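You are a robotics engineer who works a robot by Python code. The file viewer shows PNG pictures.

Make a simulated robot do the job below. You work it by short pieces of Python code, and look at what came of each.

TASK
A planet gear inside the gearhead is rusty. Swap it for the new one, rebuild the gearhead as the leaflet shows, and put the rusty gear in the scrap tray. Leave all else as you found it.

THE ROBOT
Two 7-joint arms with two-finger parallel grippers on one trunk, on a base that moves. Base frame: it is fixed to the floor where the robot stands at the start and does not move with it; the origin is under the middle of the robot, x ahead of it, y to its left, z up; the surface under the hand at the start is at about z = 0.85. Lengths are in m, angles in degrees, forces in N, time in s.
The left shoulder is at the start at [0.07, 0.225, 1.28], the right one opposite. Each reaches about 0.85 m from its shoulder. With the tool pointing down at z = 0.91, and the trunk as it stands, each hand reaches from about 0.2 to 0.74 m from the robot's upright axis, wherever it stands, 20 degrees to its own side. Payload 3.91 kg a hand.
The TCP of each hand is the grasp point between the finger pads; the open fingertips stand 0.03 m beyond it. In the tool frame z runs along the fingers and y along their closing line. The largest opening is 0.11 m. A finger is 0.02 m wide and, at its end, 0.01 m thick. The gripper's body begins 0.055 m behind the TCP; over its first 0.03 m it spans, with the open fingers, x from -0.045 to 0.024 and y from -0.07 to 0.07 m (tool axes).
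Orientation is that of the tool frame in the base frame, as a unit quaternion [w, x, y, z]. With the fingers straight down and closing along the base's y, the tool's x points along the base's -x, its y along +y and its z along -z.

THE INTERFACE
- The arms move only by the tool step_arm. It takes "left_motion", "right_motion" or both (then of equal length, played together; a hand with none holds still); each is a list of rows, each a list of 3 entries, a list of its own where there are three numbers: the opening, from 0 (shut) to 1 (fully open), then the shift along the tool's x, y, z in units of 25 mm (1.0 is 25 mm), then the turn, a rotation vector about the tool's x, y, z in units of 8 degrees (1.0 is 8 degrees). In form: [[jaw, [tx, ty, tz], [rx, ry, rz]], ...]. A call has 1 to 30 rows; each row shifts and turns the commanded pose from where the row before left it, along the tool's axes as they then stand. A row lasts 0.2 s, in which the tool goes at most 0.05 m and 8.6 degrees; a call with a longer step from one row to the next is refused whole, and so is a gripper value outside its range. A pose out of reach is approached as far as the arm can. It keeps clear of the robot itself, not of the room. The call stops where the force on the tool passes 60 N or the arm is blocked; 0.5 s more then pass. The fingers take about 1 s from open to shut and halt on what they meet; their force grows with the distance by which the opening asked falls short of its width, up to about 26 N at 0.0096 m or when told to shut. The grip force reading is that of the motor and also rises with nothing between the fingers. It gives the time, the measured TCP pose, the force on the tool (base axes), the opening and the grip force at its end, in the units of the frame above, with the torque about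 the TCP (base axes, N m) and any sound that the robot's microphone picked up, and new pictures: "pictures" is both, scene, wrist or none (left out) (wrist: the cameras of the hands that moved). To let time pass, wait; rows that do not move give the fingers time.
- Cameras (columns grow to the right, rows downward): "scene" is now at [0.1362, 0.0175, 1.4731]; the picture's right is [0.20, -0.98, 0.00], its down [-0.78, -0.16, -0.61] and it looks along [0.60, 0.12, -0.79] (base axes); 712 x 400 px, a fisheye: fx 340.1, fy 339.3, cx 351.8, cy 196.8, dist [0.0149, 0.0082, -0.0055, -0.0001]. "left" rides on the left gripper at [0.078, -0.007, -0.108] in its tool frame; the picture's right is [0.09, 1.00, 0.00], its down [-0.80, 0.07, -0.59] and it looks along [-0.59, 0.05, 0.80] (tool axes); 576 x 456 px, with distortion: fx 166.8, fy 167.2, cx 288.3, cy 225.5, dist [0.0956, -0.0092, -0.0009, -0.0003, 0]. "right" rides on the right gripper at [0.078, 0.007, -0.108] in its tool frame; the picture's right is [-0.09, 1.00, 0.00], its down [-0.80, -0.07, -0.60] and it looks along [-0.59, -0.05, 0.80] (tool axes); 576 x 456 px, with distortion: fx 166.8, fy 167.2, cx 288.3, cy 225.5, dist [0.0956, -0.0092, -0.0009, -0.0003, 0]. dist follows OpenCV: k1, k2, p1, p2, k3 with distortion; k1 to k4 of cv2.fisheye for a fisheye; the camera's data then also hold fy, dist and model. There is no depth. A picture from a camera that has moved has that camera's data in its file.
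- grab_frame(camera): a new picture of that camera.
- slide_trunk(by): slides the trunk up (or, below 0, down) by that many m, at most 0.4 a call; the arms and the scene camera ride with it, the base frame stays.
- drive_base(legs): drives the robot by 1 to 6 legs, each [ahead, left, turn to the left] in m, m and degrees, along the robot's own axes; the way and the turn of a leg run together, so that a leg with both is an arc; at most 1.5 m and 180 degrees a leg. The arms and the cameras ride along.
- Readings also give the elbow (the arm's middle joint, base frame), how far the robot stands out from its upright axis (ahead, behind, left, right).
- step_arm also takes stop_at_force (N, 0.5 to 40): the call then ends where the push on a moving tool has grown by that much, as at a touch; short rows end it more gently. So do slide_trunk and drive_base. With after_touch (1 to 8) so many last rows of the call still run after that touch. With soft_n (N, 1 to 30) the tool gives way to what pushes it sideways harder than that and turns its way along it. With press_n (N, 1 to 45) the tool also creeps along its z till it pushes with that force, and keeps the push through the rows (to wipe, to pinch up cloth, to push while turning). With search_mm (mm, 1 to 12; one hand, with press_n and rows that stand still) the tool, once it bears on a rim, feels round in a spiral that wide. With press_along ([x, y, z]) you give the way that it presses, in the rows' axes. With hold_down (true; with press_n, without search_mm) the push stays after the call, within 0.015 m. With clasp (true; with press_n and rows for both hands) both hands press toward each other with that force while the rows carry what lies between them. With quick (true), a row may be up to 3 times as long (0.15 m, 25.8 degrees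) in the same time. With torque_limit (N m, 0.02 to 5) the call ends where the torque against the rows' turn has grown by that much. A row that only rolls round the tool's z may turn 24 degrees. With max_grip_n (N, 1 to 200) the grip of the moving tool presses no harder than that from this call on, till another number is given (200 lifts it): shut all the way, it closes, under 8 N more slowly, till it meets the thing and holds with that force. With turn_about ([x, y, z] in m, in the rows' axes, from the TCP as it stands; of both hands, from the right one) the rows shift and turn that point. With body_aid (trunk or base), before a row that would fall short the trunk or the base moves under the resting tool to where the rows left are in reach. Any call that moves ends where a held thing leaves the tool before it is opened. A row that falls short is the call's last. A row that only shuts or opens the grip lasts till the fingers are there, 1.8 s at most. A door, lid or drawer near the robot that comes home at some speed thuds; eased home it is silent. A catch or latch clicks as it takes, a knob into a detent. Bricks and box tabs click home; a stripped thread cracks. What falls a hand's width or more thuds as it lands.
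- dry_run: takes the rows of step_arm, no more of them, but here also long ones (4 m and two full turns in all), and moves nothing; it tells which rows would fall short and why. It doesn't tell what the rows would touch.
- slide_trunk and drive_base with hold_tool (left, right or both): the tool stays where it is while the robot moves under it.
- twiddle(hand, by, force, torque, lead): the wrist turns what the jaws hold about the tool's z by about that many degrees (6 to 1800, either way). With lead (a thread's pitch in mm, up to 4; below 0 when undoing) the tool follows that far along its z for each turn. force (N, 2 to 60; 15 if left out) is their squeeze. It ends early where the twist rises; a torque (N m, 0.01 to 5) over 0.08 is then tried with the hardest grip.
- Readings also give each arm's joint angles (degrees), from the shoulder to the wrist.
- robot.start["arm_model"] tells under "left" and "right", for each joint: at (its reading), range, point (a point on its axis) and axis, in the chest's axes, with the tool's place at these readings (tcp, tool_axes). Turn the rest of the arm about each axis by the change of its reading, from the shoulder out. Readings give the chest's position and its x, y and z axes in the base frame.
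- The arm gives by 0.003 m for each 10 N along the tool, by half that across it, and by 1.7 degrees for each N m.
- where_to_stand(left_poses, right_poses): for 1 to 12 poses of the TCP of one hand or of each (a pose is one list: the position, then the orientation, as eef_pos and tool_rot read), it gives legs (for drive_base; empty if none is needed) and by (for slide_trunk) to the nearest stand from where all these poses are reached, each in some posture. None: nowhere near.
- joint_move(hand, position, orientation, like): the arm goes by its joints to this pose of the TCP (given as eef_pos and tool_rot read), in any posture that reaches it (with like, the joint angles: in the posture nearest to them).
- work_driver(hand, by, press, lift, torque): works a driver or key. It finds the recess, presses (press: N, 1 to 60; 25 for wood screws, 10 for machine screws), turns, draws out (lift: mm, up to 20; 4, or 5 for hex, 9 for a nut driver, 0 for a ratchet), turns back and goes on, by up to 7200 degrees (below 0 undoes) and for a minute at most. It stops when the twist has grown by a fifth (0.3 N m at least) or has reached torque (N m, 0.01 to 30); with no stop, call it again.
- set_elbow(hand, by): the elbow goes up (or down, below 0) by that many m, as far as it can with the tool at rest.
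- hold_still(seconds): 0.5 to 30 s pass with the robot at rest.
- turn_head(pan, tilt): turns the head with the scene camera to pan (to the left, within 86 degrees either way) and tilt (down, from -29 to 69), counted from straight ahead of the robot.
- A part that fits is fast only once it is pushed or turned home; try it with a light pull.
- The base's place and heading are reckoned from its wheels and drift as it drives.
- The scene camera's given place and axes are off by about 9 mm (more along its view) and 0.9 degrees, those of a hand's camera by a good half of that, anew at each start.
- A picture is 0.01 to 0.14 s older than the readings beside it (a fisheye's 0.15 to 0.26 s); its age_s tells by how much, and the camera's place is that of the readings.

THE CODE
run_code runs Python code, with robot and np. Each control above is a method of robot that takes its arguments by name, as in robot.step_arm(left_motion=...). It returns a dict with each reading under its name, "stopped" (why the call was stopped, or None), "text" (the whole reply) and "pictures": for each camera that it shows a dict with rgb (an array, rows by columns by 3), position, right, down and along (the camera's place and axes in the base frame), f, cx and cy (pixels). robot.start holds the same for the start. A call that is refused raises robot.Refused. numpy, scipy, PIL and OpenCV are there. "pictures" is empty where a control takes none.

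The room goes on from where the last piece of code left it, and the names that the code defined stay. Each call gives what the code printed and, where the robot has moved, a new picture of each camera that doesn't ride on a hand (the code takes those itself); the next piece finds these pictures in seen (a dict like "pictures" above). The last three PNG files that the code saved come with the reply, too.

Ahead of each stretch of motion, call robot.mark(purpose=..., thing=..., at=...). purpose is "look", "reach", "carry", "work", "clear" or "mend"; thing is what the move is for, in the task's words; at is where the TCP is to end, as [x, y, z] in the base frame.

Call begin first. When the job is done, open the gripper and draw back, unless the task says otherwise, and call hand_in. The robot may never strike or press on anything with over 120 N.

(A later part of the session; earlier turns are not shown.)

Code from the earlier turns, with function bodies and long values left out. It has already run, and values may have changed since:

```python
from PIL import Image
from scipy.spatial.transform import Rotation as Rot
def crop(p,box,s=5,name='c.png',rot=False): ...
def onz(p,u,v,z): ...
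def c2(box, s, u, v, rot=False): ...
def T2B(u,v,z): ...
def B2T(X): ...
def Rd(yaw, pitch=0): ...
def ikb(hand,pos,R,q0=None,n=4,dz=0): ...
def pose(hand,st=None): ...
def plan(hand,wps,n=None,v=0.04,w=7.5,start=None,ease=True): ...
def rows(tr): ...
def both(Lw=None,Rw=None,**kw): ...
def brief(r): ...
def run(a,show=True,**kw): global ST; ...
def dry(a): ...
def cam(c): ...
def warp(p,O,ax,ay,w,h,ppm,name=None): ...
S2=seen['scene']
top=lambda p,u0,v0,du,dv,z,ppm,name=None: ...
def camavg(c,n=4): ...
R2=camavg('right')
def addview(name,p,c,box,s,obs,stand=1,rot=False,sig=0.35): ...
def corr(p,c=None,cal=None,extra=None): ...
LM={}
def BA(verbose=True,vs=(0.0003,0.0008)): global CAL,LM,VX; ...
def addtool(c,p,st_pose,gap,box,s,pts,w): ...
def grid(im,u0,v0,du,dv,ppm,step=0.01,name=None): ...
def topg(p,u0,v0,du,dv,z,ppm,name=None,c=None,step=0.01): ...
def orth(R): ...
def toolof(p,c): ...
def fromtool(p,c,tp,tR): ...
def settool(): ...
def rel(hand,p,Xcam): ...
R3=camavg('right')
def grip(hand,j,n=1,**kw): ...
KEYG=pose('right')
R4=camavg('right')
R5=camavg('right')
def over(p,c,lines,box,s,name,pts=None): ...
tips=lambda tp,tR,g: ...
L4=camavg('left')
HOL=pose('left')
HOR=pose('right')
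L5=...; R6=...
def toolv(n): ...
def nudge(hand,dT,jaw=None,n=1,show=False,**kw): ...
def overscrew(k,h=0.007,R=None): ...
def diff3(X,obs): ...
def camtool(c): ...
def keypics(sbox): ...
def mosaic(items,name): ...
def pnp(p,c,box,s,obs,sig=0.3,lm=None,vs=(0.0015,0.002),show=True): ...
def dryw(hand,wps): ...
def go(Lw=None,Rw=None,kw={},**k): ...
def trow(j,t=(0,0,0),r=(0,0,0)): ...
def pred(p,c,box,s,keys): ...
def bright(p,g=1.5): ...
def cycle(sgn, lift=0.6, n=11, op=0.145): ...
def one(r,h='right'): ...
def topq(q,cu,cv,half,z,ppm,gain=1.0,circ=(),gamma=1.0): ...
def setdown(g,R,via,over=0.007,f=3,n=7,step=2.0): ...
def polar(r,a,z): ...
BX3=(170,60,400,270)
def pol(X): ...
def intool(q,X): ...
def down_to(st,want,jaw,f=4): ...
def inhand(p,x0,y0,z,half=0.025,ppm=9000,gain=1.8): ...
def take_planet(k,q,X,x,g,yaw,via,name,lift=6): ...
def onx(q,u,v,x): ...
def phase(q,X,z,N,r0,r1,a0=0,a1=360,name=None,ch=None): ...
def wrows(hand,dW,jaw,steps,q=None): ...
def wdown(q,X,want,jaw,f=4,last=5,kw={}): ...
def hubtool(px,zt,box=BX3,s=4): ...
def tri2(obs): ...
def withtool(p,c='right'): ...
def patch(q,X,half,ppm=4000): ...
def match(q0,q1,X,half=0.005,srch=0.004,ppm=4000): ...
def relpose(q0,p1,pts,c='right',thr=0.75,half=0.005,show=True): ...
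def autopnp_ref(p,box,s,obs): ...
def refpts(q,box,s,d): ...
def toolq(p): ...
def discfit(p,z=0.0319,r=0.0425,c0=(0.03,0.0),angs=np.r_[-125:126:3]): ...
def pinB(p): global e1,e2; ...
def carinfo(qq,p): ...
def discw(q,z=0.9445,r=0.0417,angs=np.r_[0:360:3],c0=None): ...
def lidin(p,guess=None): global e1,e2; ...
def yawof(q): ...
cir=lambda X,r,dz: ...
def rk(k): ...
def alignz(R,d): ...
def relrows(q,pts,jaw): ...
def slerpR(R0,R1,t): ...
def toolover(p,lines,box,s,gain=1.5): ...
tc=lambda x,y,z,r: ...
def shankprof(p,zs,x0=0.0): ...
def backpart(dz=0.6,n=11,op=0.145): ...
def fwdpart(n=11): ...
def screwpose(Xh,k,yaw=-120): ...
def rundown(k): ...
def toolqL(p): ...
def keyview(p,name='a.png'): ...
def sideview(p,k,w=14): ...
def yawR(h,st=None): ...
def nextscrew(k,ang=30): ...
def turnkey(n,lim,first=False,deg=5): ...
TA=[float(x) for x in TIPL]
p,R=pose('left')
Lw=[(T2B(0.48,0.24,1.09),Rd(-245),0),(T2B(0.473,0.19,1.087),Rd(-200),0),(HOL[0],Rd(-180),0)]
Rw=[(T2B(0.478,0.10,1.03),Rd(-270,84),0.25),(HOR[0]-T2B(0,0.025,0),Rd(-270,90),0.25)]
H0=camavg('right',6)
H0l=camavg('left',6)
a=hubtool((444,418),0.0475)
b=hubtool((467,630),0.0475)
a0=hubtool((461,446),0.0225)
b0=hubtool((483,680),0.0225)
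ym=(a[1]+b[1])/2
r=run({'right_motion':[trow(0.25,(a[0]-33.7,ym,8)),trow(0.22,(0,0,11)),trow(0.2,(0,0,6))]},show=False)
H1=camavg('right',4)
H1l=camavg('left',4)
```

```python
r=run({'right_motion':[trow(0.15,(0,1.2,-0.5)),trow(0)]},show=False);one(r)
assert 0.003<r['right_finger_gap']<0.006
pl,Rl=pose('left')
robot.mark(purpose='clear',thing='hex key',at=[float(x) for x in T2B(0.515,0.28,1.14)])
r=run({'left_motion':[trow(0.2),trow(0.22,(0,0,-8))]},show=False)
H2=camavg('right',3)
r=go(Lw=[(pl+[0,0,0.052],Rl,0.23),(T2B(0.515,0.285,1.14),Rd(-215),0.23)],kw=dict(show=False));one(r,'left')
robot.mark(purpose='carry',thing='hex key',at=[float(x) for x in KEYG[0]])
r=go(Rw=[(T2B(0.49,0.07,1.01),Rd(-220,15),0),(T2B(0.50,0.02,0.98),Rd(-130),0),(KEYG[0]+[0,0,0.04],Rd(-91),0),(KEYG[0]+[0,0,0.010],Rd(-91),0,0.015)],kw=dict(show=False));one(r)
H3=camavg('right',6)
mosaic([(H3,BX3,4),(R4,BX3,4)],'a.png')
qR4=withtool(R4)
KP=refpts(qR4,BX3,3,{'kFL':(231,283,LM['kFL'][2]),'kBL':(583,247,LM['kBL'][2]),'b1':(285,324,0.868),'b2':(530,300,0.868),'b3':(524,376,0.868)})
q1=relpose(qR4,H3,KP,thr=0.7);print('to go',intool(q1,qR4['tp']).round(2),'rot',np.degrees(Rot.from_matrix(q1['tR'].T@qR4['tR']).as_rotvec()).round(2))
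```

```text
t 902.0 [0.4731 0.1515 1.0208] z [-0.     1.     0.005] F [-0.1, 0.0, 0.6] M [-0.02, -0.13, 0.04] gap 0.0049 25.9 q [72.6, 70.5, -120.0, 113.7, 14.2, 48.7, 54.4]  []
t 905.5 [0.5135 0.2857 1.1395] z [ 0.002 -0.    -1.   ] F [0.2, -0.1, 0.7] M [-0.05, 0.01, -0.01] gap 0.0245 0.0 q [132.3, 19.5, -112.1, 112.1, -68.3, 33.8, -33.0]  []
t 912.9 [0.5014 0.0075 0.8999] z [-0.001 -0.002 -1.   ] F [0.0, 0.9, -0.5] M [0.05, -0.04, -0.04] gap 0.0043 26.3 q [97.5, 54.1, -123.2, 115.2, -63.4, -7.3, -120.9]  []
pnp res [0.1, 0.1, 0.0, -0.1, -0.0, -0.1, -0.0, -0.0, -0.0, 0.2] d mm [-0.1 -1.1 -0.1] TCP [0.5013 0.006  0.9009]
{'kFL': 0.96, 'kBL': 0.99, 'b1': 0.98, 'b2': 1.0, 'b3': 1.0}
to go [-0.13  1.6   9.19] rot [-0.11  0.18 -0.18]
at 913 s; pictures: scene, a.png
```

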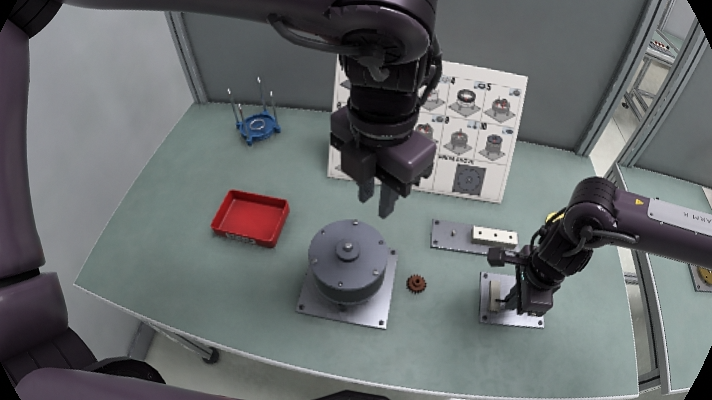

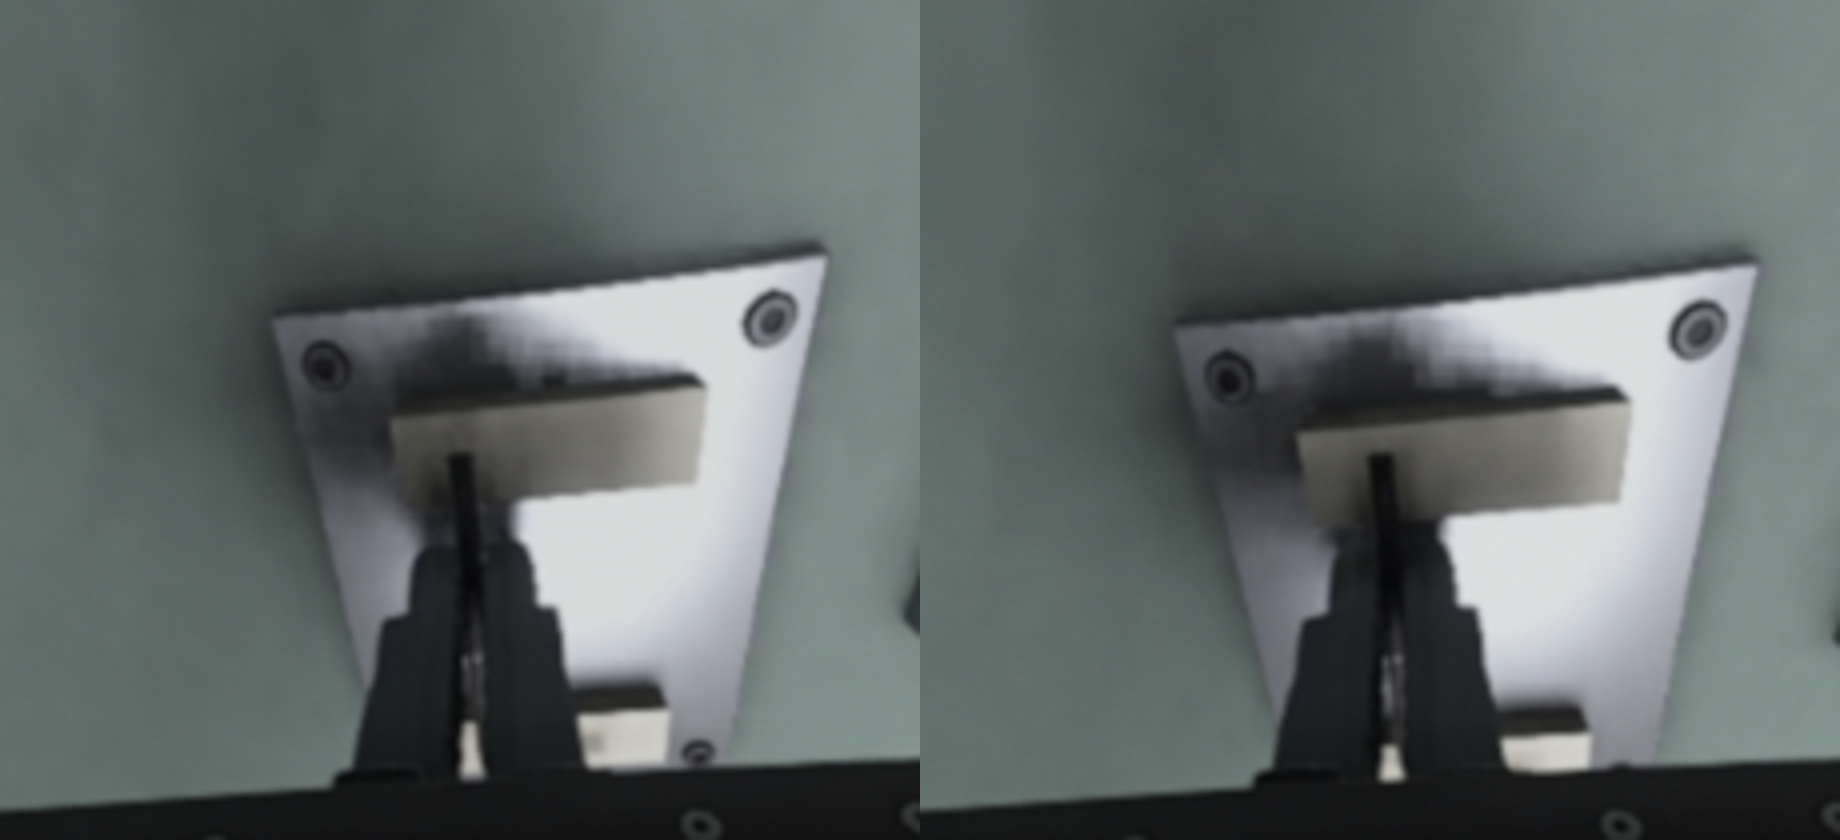

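```python
r=run({'right_motion':[trow(0,(-0.1,1.6,2.5)),trow(0,(0,0,3))]+[trow(0,(0,0,1.5))]*5},stop_at_force=2.5,show=False);one(r)
assert r['stopped']
qH=pnp(H0l,'left',BX3,4,{'sF':(131,401),'pR':(83,145),'gFR':(301,438),'kFL':(717,392),'kBL':(804,130)},vs=(.003,.003))
XR=onz(qH,*c2(BX3,4,423,224),0.8715);print('rusty',B2T(XR).round(4))
p,R=pose('right');rest=T2B(0.42,-0.08,1.06)
robot.mark(purpose='clear',thing='hex key',at=[float(x) for x in rest])
r=run({'right_motion':[trow(0.14),trow(0.17,(0,0,-5)),trow(0.22,(0,0,-12)),trow(0.3,(0,0,-16))]},show=False)
H4=camavg('right',4)
p,R=pose('right')
gR=XR-Rd(-270)@np.array([-0.003,0,0.0236])+[0,0,-0.001]
Rw=[(p+[0,0,0.05],R,0.45),(rest,Rd(-130),0.8)]
Lw=[(T2B(0.525,0.215,1.10),Rd(-258),0.23),(gR+[0,0,0.13],Rd(-270),0.23),(gR+[0,0,0.06],Rd(-270),0.23,0.03),(gR+[0,0,0.02],Rd(-270),0.23,0.015)]
print(dryw('left',Lw),dryw('right',Rw))
r=go(Rw=Rw,kw=dict(show=False));one(r)
robot.mark(purpose='reach',thing='rusty gear',at=[float(x) for x in gR])
r=go(Lw=Lw,kw=dict(show=False));one(r,'left')
U0=camavg('left',6)
mosaic([(H4,BX3,4),(R2,BX3,4)],'b.png')
crop(U0,BX3,6,'a.png')
pred(U0,'left',BX3,6,['kFL','kBL','kFR','kBR','rFL','rBL','rFR','h1','h2','h3','gFR','gBR'])
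```

```text
t 914.6 [0.5014 0.0072 0.8908] z [-0.003  0.002 -1.   ] F [0.0, -0.7, 0.6] M [0.01, 0.0, -0.02] gap 0.0043 25.9 q [96.3, 53.4, -123.5, 114.1, -62.2, -7.7, -121.4] stopped in row 6 (right hand): the force on the tool changed by as much as was asked; the commanded pose now lies on the row's line, as far along as the tool got []
pnp res [0.5, -0.0, -0.2, -0.2, -0.3, 0.4, 0.2, -0.1, -0.2, 0.1] d mm [ 0.4 -1.2 -0.9] TCP [0.4714 0.1712 1.0839]
rusty [0.5283 0.1934 0.8715]
right right hand would fall short: row 2 (row 2: joint 3, 5 at its end (1 is at the shoulder); short by 0.023 m and 6.0 degrees; another posture of the arm reaches the last pose; with body_aid the robot looks for a place from which the rows are in reach)
True False
right right hand would fall short: row 2 (row 2: joint 3, 5 at its end (1 is at the shoulder); short by 0.023 m and 6.0 degrees; another posture of the arm reaches the last pose; with body_aid the robot looks for a place from which the rows are in reach)
Traceback (most recent call last):
  File "code178", line 15, in <module>
    r=go(Rw=Rw,kw=dict(show=False));one(r)
  File "code41", line 9, in go
    assert (not Lw or dryw('left',Lw)) and (not Rw or dryw('right',Rw))
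           ^^^^^^^^^^^^^^^^^^^^^^^^^^^^^^^^^^^^^^^^^^^^^^^^^^^^^^^^^^^^
AssertionError
at 916 s; pictures: scene
```

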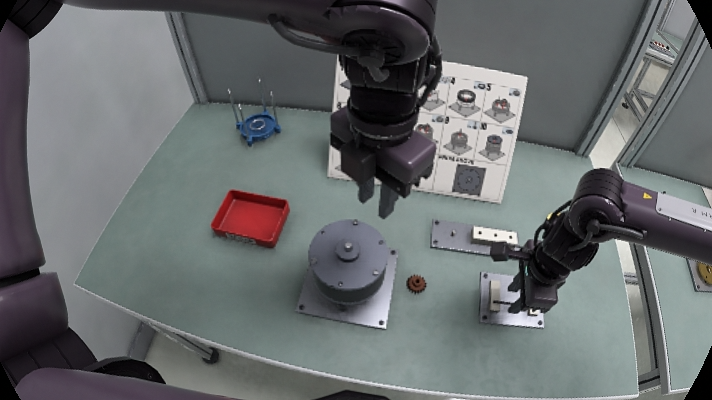

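```python
p,R=pose('right');rest=T2B(0.56,-0.09,1.06)
Rw=[(p+[0,0,0.05],R,0.45),(rest,Rd(-130),0.8)]
print(dryw('left',Lw),dryw('right',Rw))
robot.mark(purpose='reach',thing='rusty gear',at=[float(x) for x in gR])
r=go(Lw=Lw,Rw=Rw,kw=dict(show=True))
U0=camavg('left',6)
mosaic([(H4,BX3,4),(R2,BX3,4)],'b.png')
crop(U0,BX3,6,'a.png')
pred(U0,'left',BX3,6,['kFL','kBL','kFR','kBR','rFL','rBL','rFR','h1','h2','h3','gFR','gBR'])
```

```text
True True
left T [0.5291 0.1902 0.9142] z [-0.004  0.001 -1.   ] x [-0.001 -1.    -0.001] F [-0.6, -1.0, 0.2] M [-0.02, -0.01, -0.02] gap 0.0245 gf 0.1 q [105.4, -6.9, -127.8, 90.2, -50.1, 15.1, -82.3]
right T [ 0.5602 -0.0894  1.0583] z [-0.006 -0.002 -1.   ] x [ 0.639  0.769 -0.005] F [0.2, 0.2, -0.6] M [-0.01, 0.0, -0.01] gap 0.0874 gf 0.1 q [124.4, 61.8, -125.4, 106.5, -81.7, 13.5, -99.9]
t 920.1 chest z 1.2817 {"left joints allow a turn about the tool's z of": [90.0, -270.0], "right joints allow a turn about the tool's z of": [270.0, -70.0]}
{'kFL': [1405, -546], 'kBL': [366, -736], 'kFR': [-58937, 190083], 'kBR': [43072, 619525], 'rFL': [42, 610], 'rBL': [-359, 558], 'rFR': [2103, 4424], 'h1': [-1034, -794], 'h2': [-1337, -1685], 'h3': [8307, 13132], 'gFR': [1093, 1115], 'gBR': [384, 1065]}
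at 920 s; pictures: scene, b.png, a.png
```

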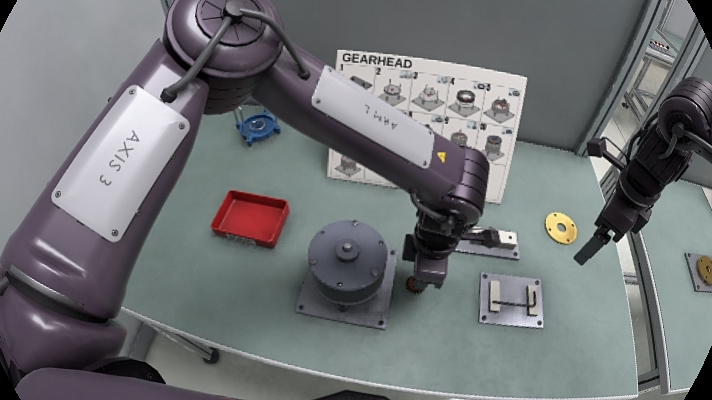

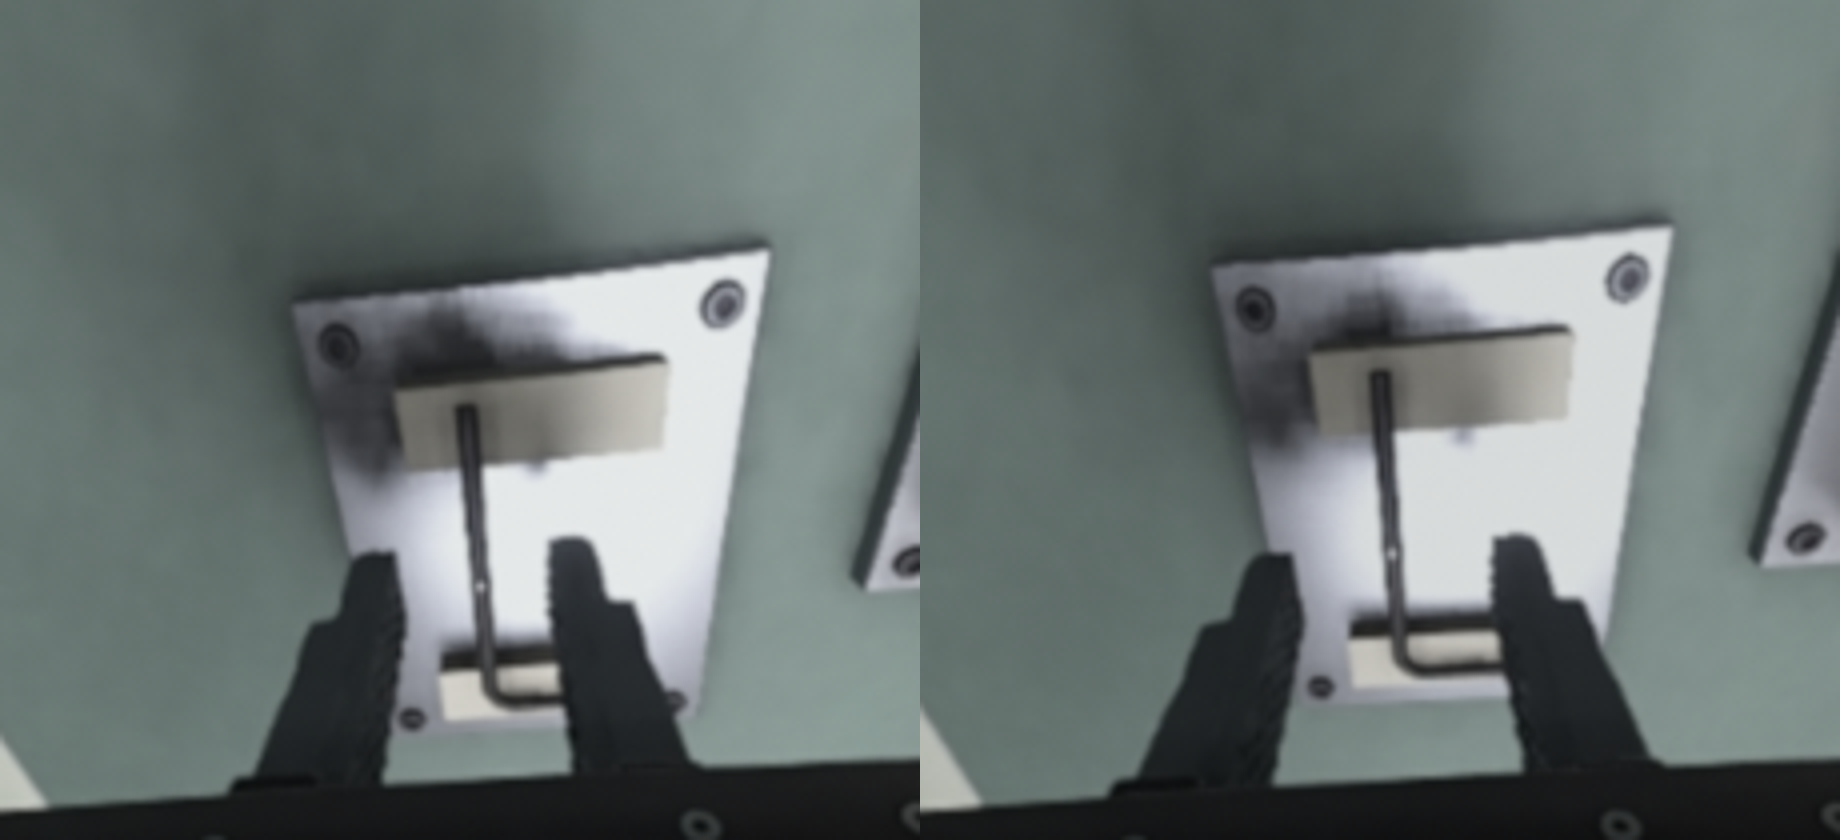

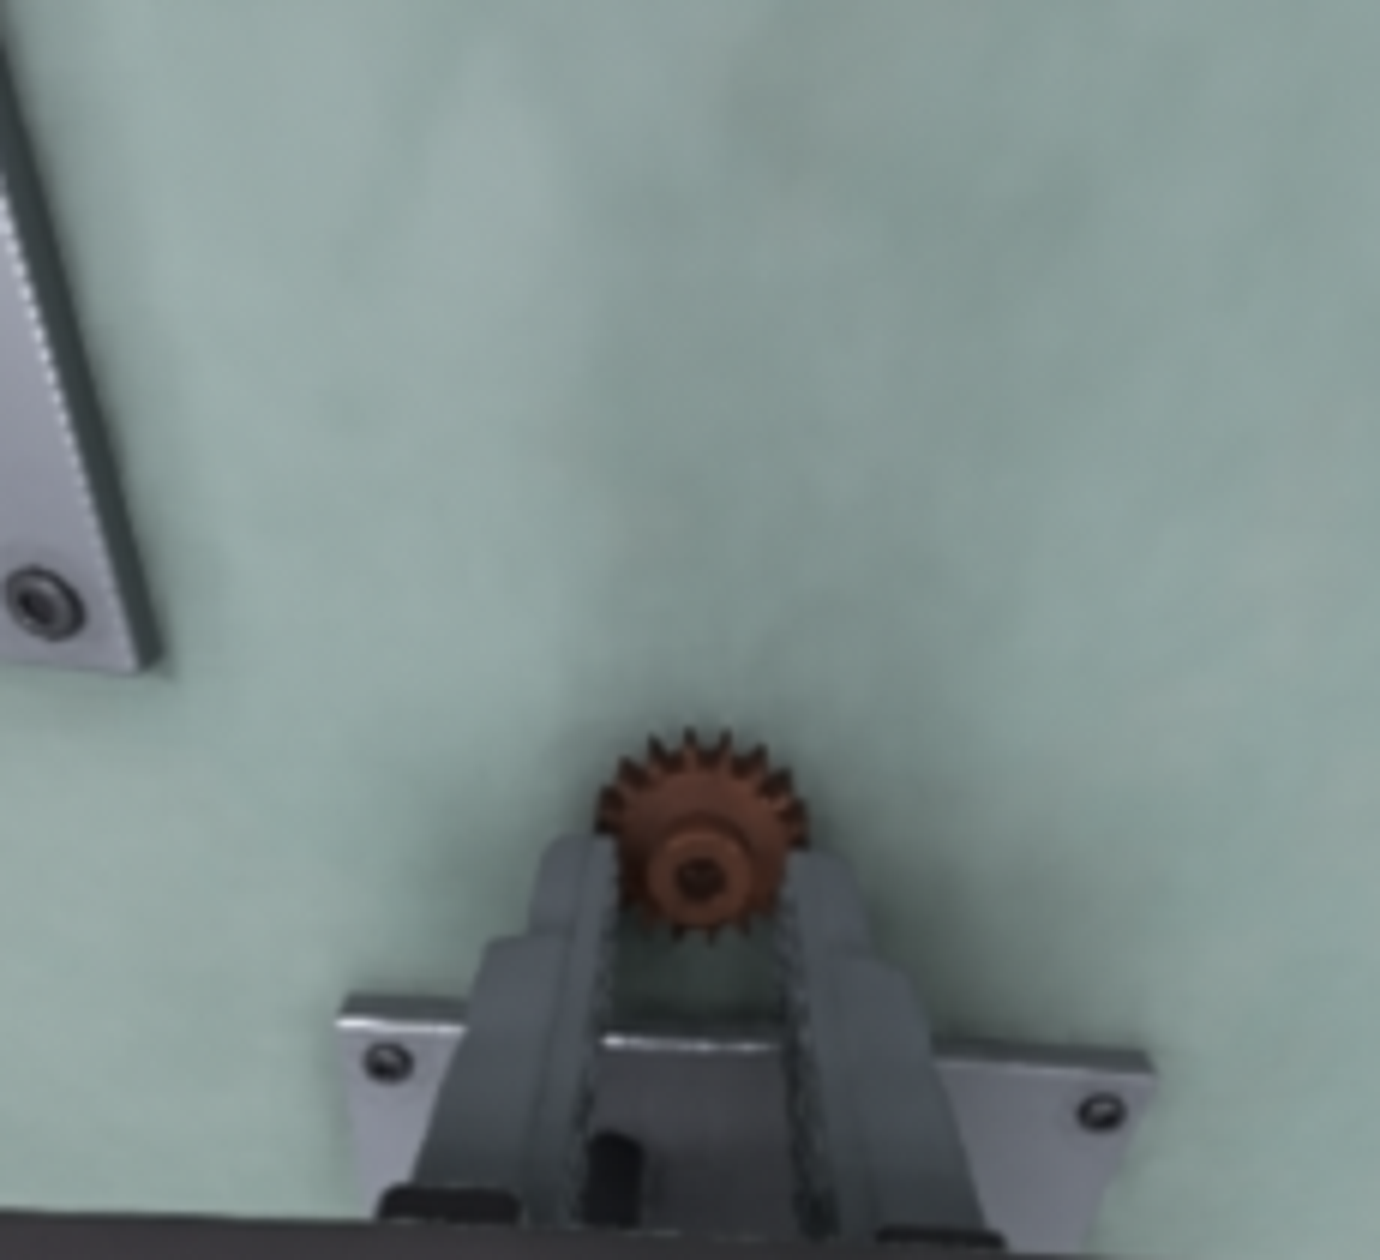

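```python
qU=pnp(U0,'left',BX3,6,{'rFL':(45,603),'gFR':(1102,1112),'gBR':(388,1062)},vs=(.002,.002))
X=onz(qU,*c2(BX3,6,700,878),0.8715);st=intool(qU,X);print(st.round(2))
d=st-np.array([-2.5,0,23.8]);assert np.all(np.abs(d[:2])<5) and 14<d[2]<26
r=run({'left_motion':[trow(0.22,(d[0],d[1],3))]+[trow(0.22,(0,0,(d[2]-3)/4))]*4},stop_at_force=2.5,show=False);one(r,'left')
r=grip('left',0,show=False);one(r,'left')
assert 0.015<r['left_finger_gap']<0.019
p,R=pose('left');gT=T2B(0.61,0.554,0.897)
robot.mark(purpose='carry',thing='rusty gear',at=[float(x) for x in gT])
r=go(Lw=[(p+[0,0,0.04],R,0,0.025),(T2B(0.545,0.195,1.03),Rd(-268),0),(T2B(0.58,0.29,1.07),Rd(-255),0),(T2B(0.60,0.44,1.06),Rd(-235),0),(gT+[0,0,0.10],Rd(-215),0),(gT+[0,0,0.045],Rd(-215),0,0.025)],kw=dict(show=False));one(r,'left')
U1=camavg('left',4)
crop(U1,(120,40,450,290),4,'a.png')
```

```text
pnp res [0.0, -0.1, -0.1, 0.0, 0.0, 0.1] d mm [ 1.4  0.8 -0.5] TCP [0.5291 0.1909 0.9138]
[-3.48  0.75 42.28]
t 921.6 [0.5281 0.1927 0.8946] z [-0.004  0.001 -1.   ] F [0.5, -0.2, -0.2] M [-0.02, 0.02, -0.03] gap 0.0245 0.0 q [101.3, -6.1, -126.8, 88.5, -52.1, 12.1, -84.6]  []
t 922.1 [0.528  0.1926 0.8948] z [-0.006  0.002 -1.   ] F [-1.0, 0.5, 0.0] M [0.0, 0.0, 0.04] gap 0.0164 26.2 q [101.3, -6.1, -126.8, 88.5, -52.2, 12.2, -84.6]  [('left_mean force', [-0.24, 0.14, 0.21])]
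t 926.5 [0.6091 0.5521 0.9421] z [ 0.006  0.001 -1.   ] F [-0.2, 1.0, -0.2] M [0.02, -0.01, -0.05] gap 0.0162 26.3 q [106.1, 50.4, -126.7, 94.4, -64.7, 8.0, -81.9]  []
at 927 s; pictures: scene, a.png
```

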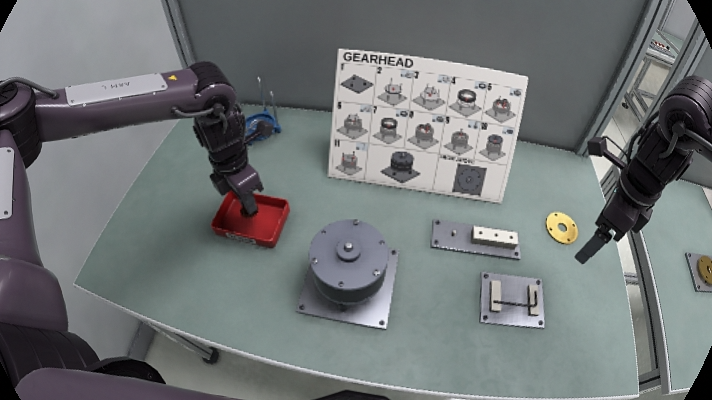

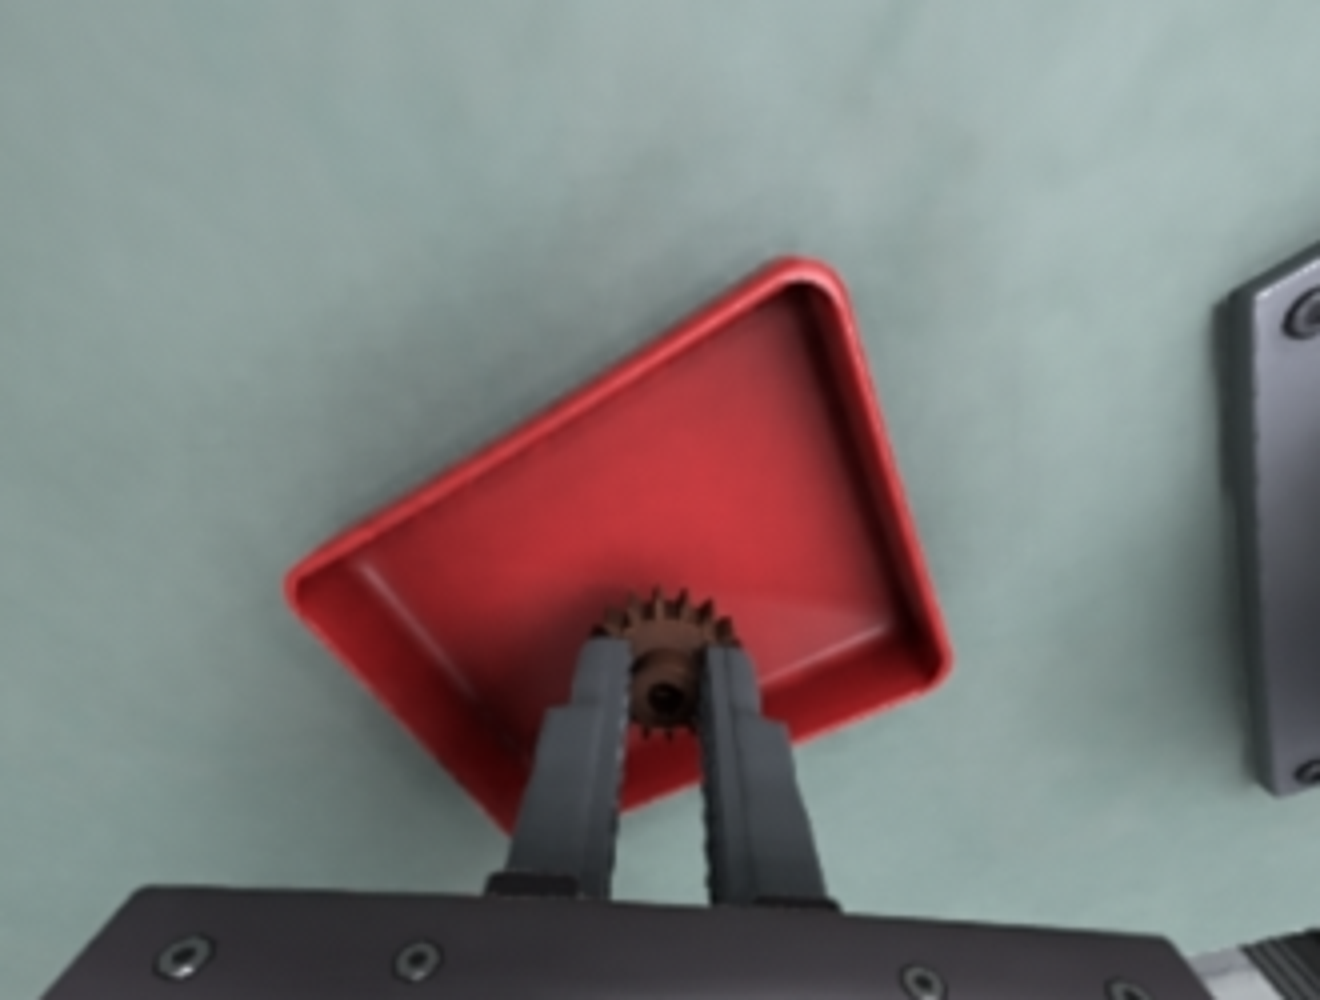

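```python
r=run({'left_motion':[trow(0,(0,0,d)) for d in (8,12,10)]},show=False)
r=run({'left_motion':[trow(0,(0,0,2.5))]*9},stop_at_force=2.5,show=False);one(r,'left')
assert r['stopped']
p,R=pose('left');restL=T2B(0.575,0.66,1.08)
robot.mark(purpose='clear',thing='rusty gear',at=[float(x) for x in restL])
Lw=[(p+[0,0,0.07],R,0.45),(restL,Rd(-200),0.8)]
print(dryw('left',Lw))
r=run({'left_motion':[trow(0.22),trow(0.27,(0,0,-6))]},show=False)
r=go(Lw=Lw,kw=dict(show=True))
s=camavg('scene',4);crop(s,(180,60,600,350),4,'a.png')
U2=camavg('left',3);crop(U2,(120,40,450,290),4,'b.png')
```

```text
t 929.5 [0.6116 0.5519 0.8985] z [ 0.006  0.001 -1.   ] F [0.1, -1.3, 0.1] M [-0.02, 0.01, -0.02] gap 0.0162 26.7 q [100.3, 48.5, -127.4, 90.9, -59.8, 5.9, -82.6] stopped in row 7 (left hand): the force on the tool changed by as much as was asked; the commanded pose now lies on the row's line, as far along as the tool got []
True
left T [0.5737 0.6592 1.081 ] z [ 0.004 -0.002 -1.   ] x [ 0.941 -0.338  0.004] F [0.1, 1.0, 0.5] M [-0.01, -0.02, 0.03] gap 0.0879 gf 0.0 q [133.4, 65.5, -134.0, 96.7, -84.3, 16.0, -84.0]
right T [ 0.5597 -0.0894  1.0588] z [-0.009 -0.001 -1.   ] x [ 0.639  0.769 -0.007] F [-0.5, 0.2, 0.3] M [-0.01, 0.03, 0.0] gap 0.0883 gf 0.1 q [124.4, 61.9, -125.4, 106.1, -81.7, 13.8, -100.4]
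t 932.9 chest z 1.282 {"left joints allow a turn about the tool's z of": [90.0, -250.0]}
at 933 s; pictures: scene, a.png, b.png
```

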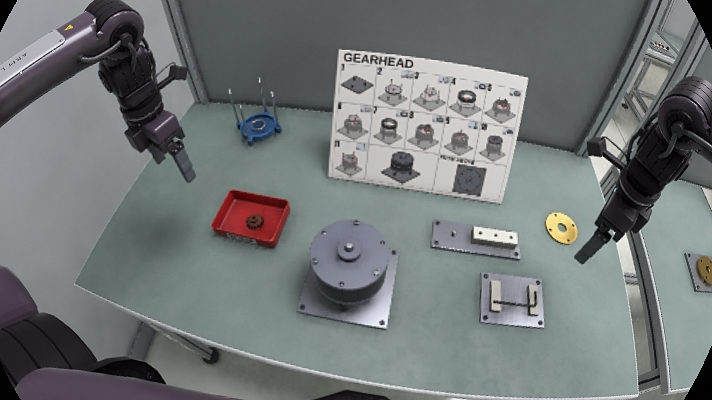

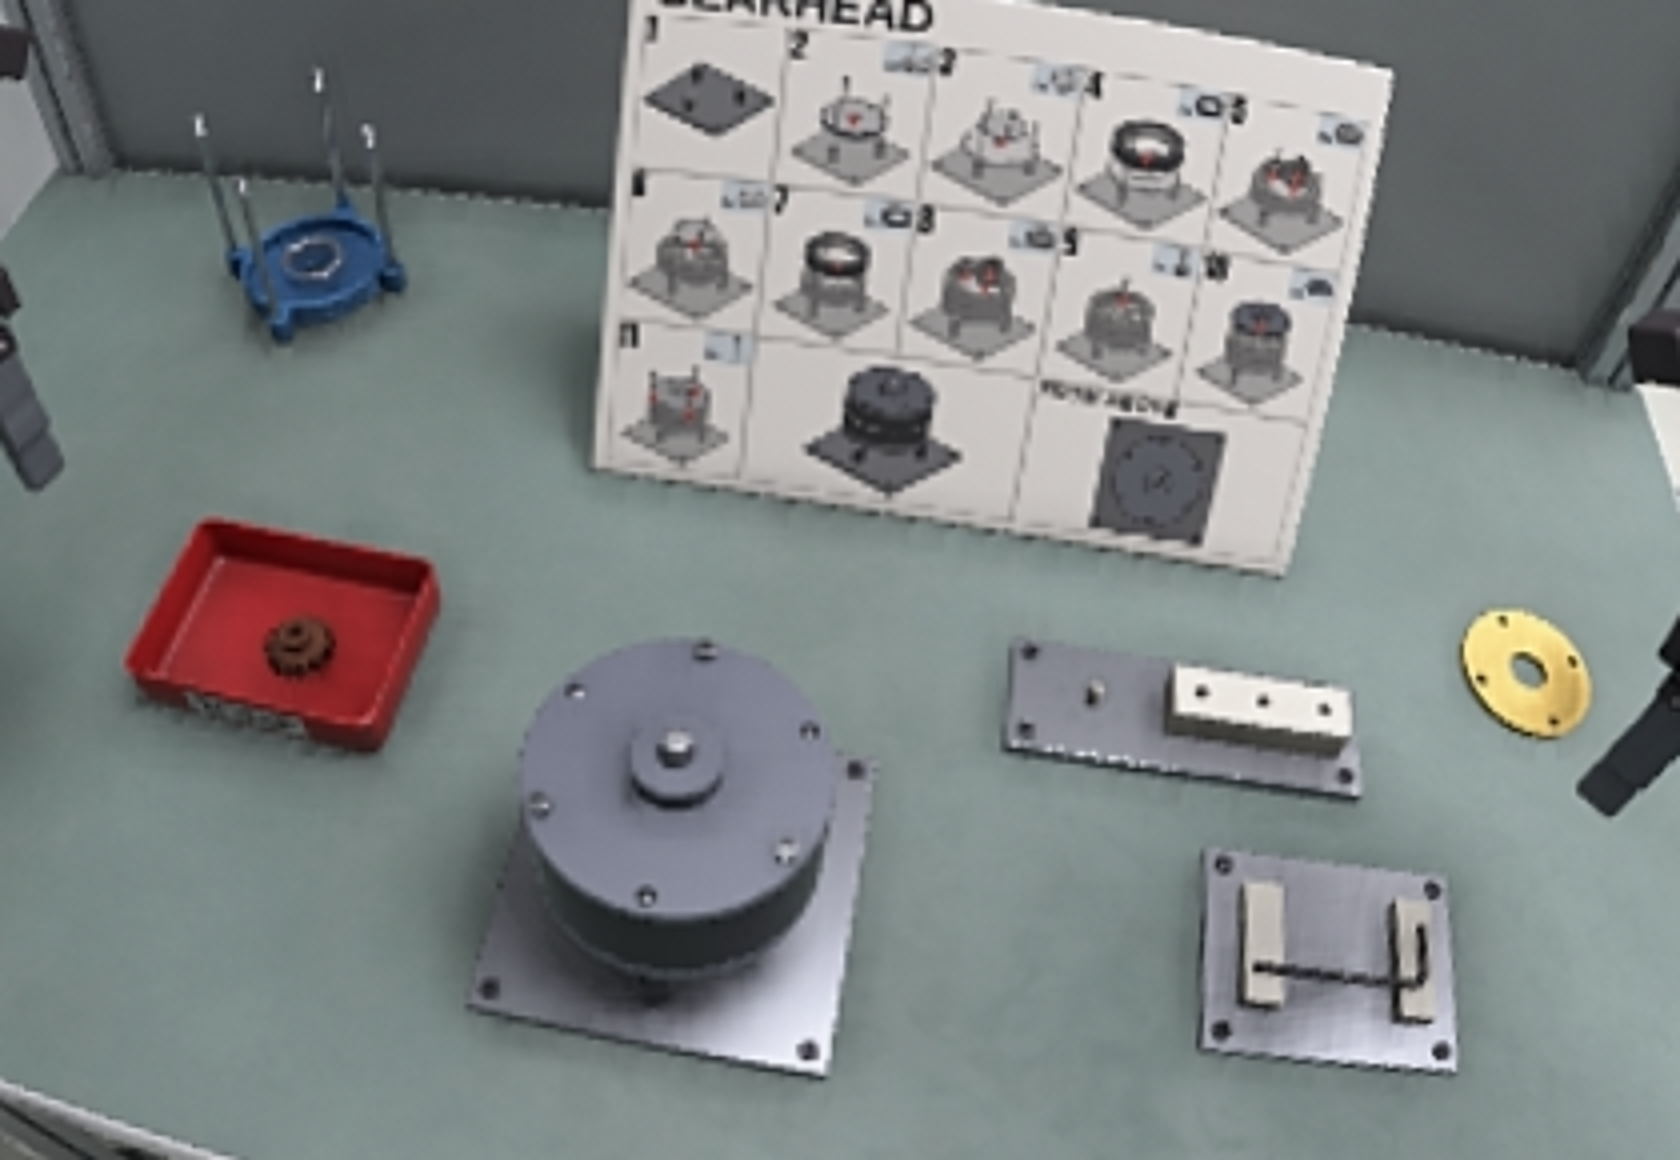

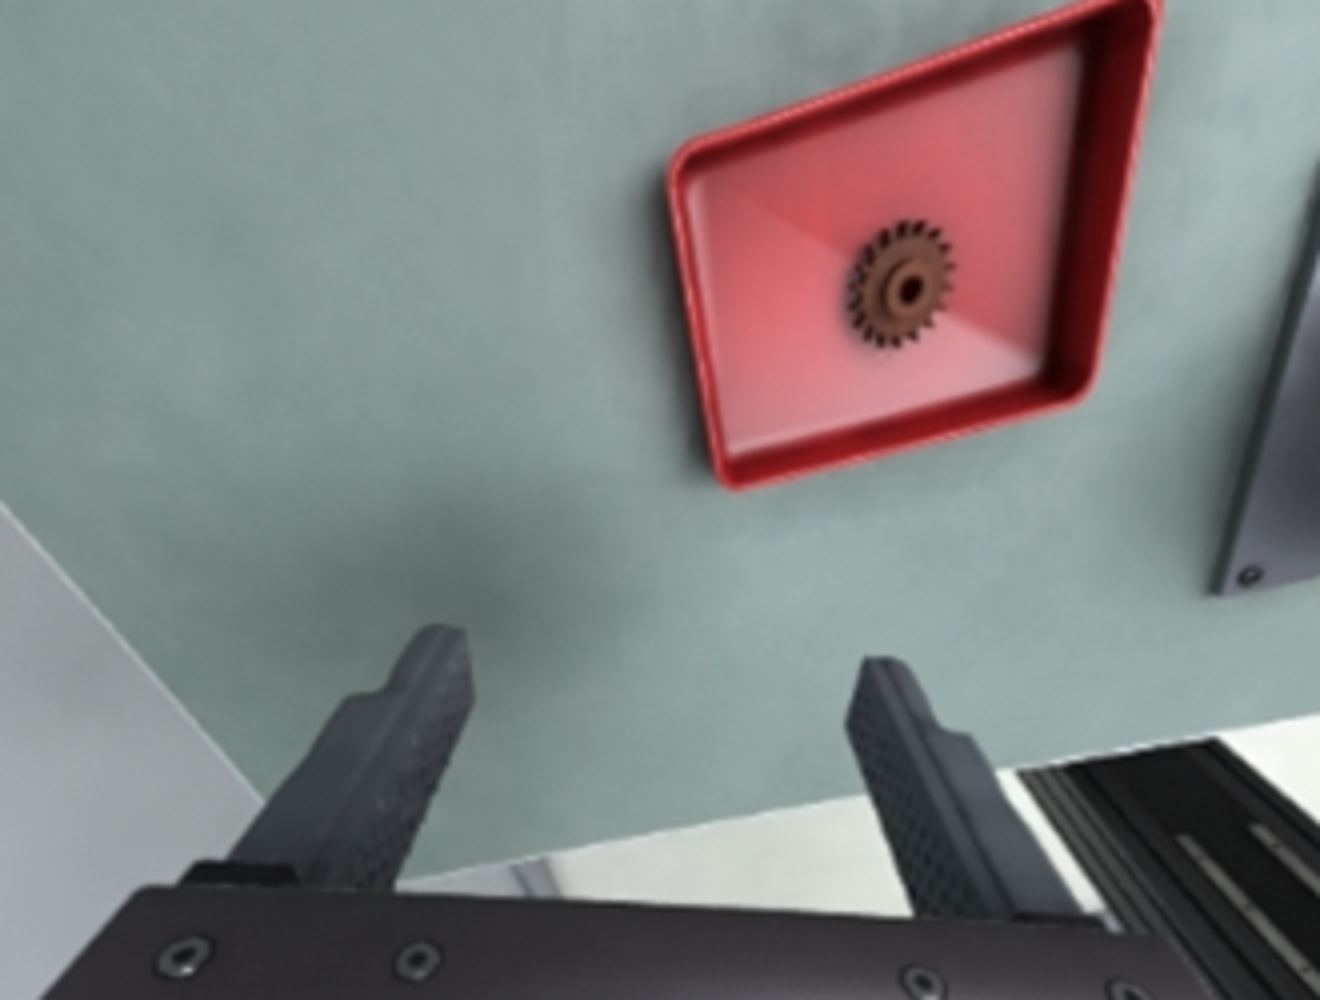

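```python
best=None
for n in ['S','S1','S2','S3']:
    p=globals()[n];print(n,B2T(np.array(p['position'])).round(3),B2T(np.array(p['along'])).round(2))
print('now',B2T(np.array(s['position'])).round(3),B2T(np.array(s['along'])).round(2))
old=S2
a=top(corr(old,'scene'),0.68,0.28,0.66,0.95,0.858,1100);b=top(corr(s,'scene'),0.68,0.28,0.66,0.95,0.858,1100)
Image.fromarray(np.vstack([a,b]) if a.shape[1]>a.shape[0] else np.hstack([a,b])).save('a.png')
```

```text
S [0.12  0.067 1.473] [ 0.51  0.33 -0.79]
S1 [0.247 0.268 1.473] [ 0.6   0.12 -0.79]
S2 [0.246 0.265 1.475] [ 0.6   0.12 -0.79]
S3 [0.245 0.263 1.472] [ 0.6   0.12 -0.79]
now [0.246 0.266 1.474] [ 0.6   0.12 -0.79]
at 933 s; pictures: a.png
```

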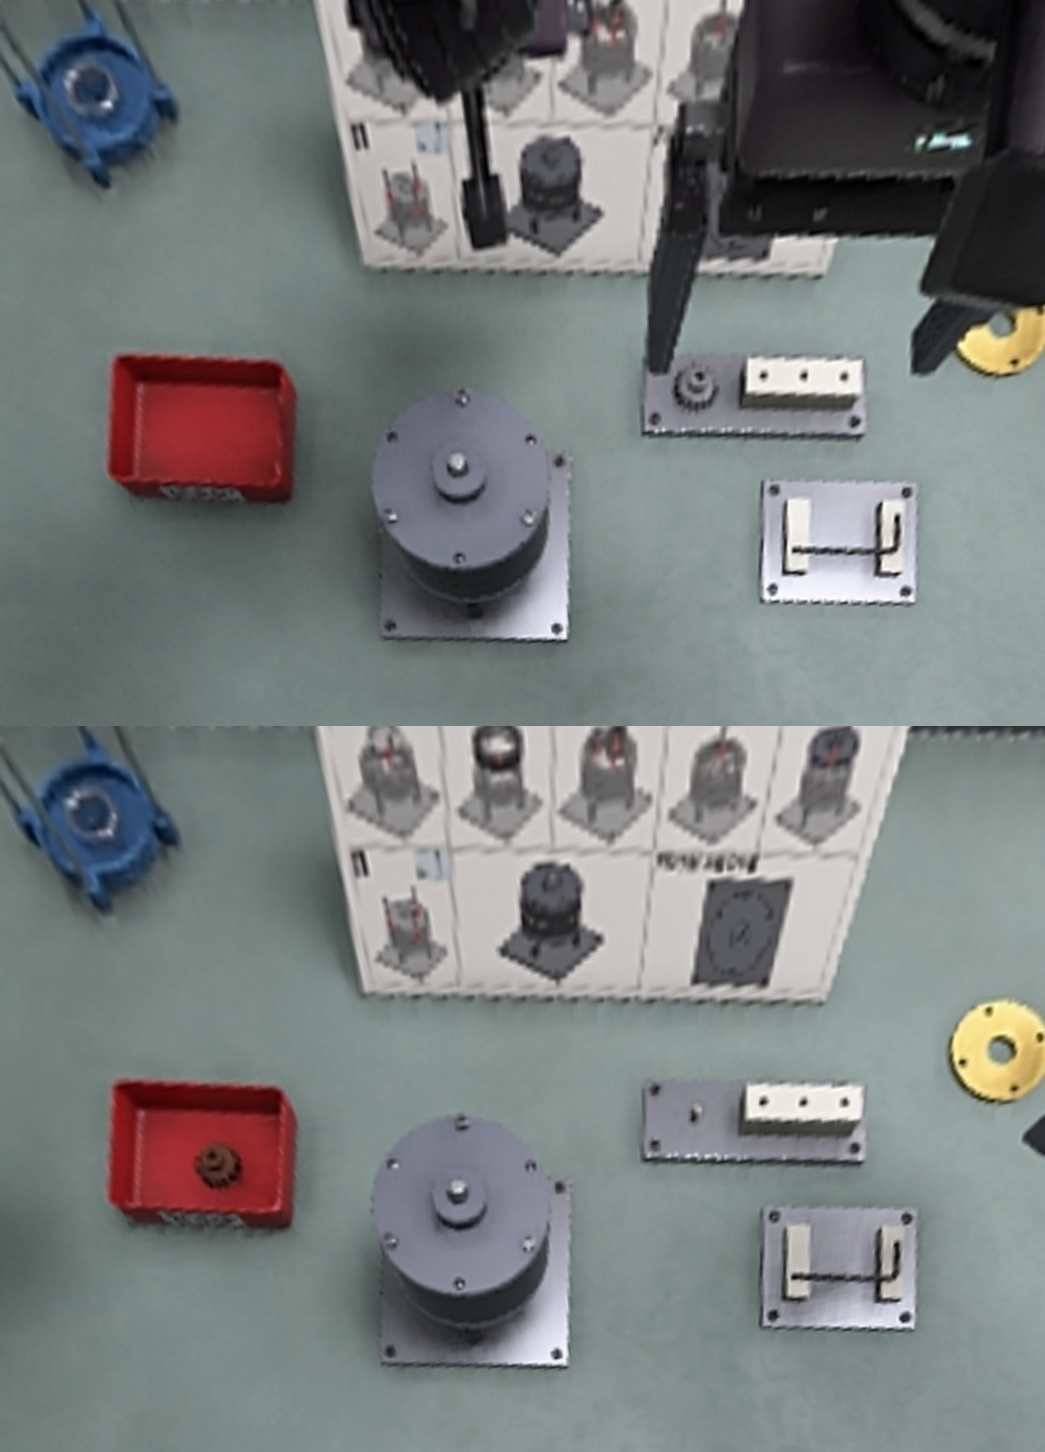

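Request:
hand_in()

```text
Handed in.
```

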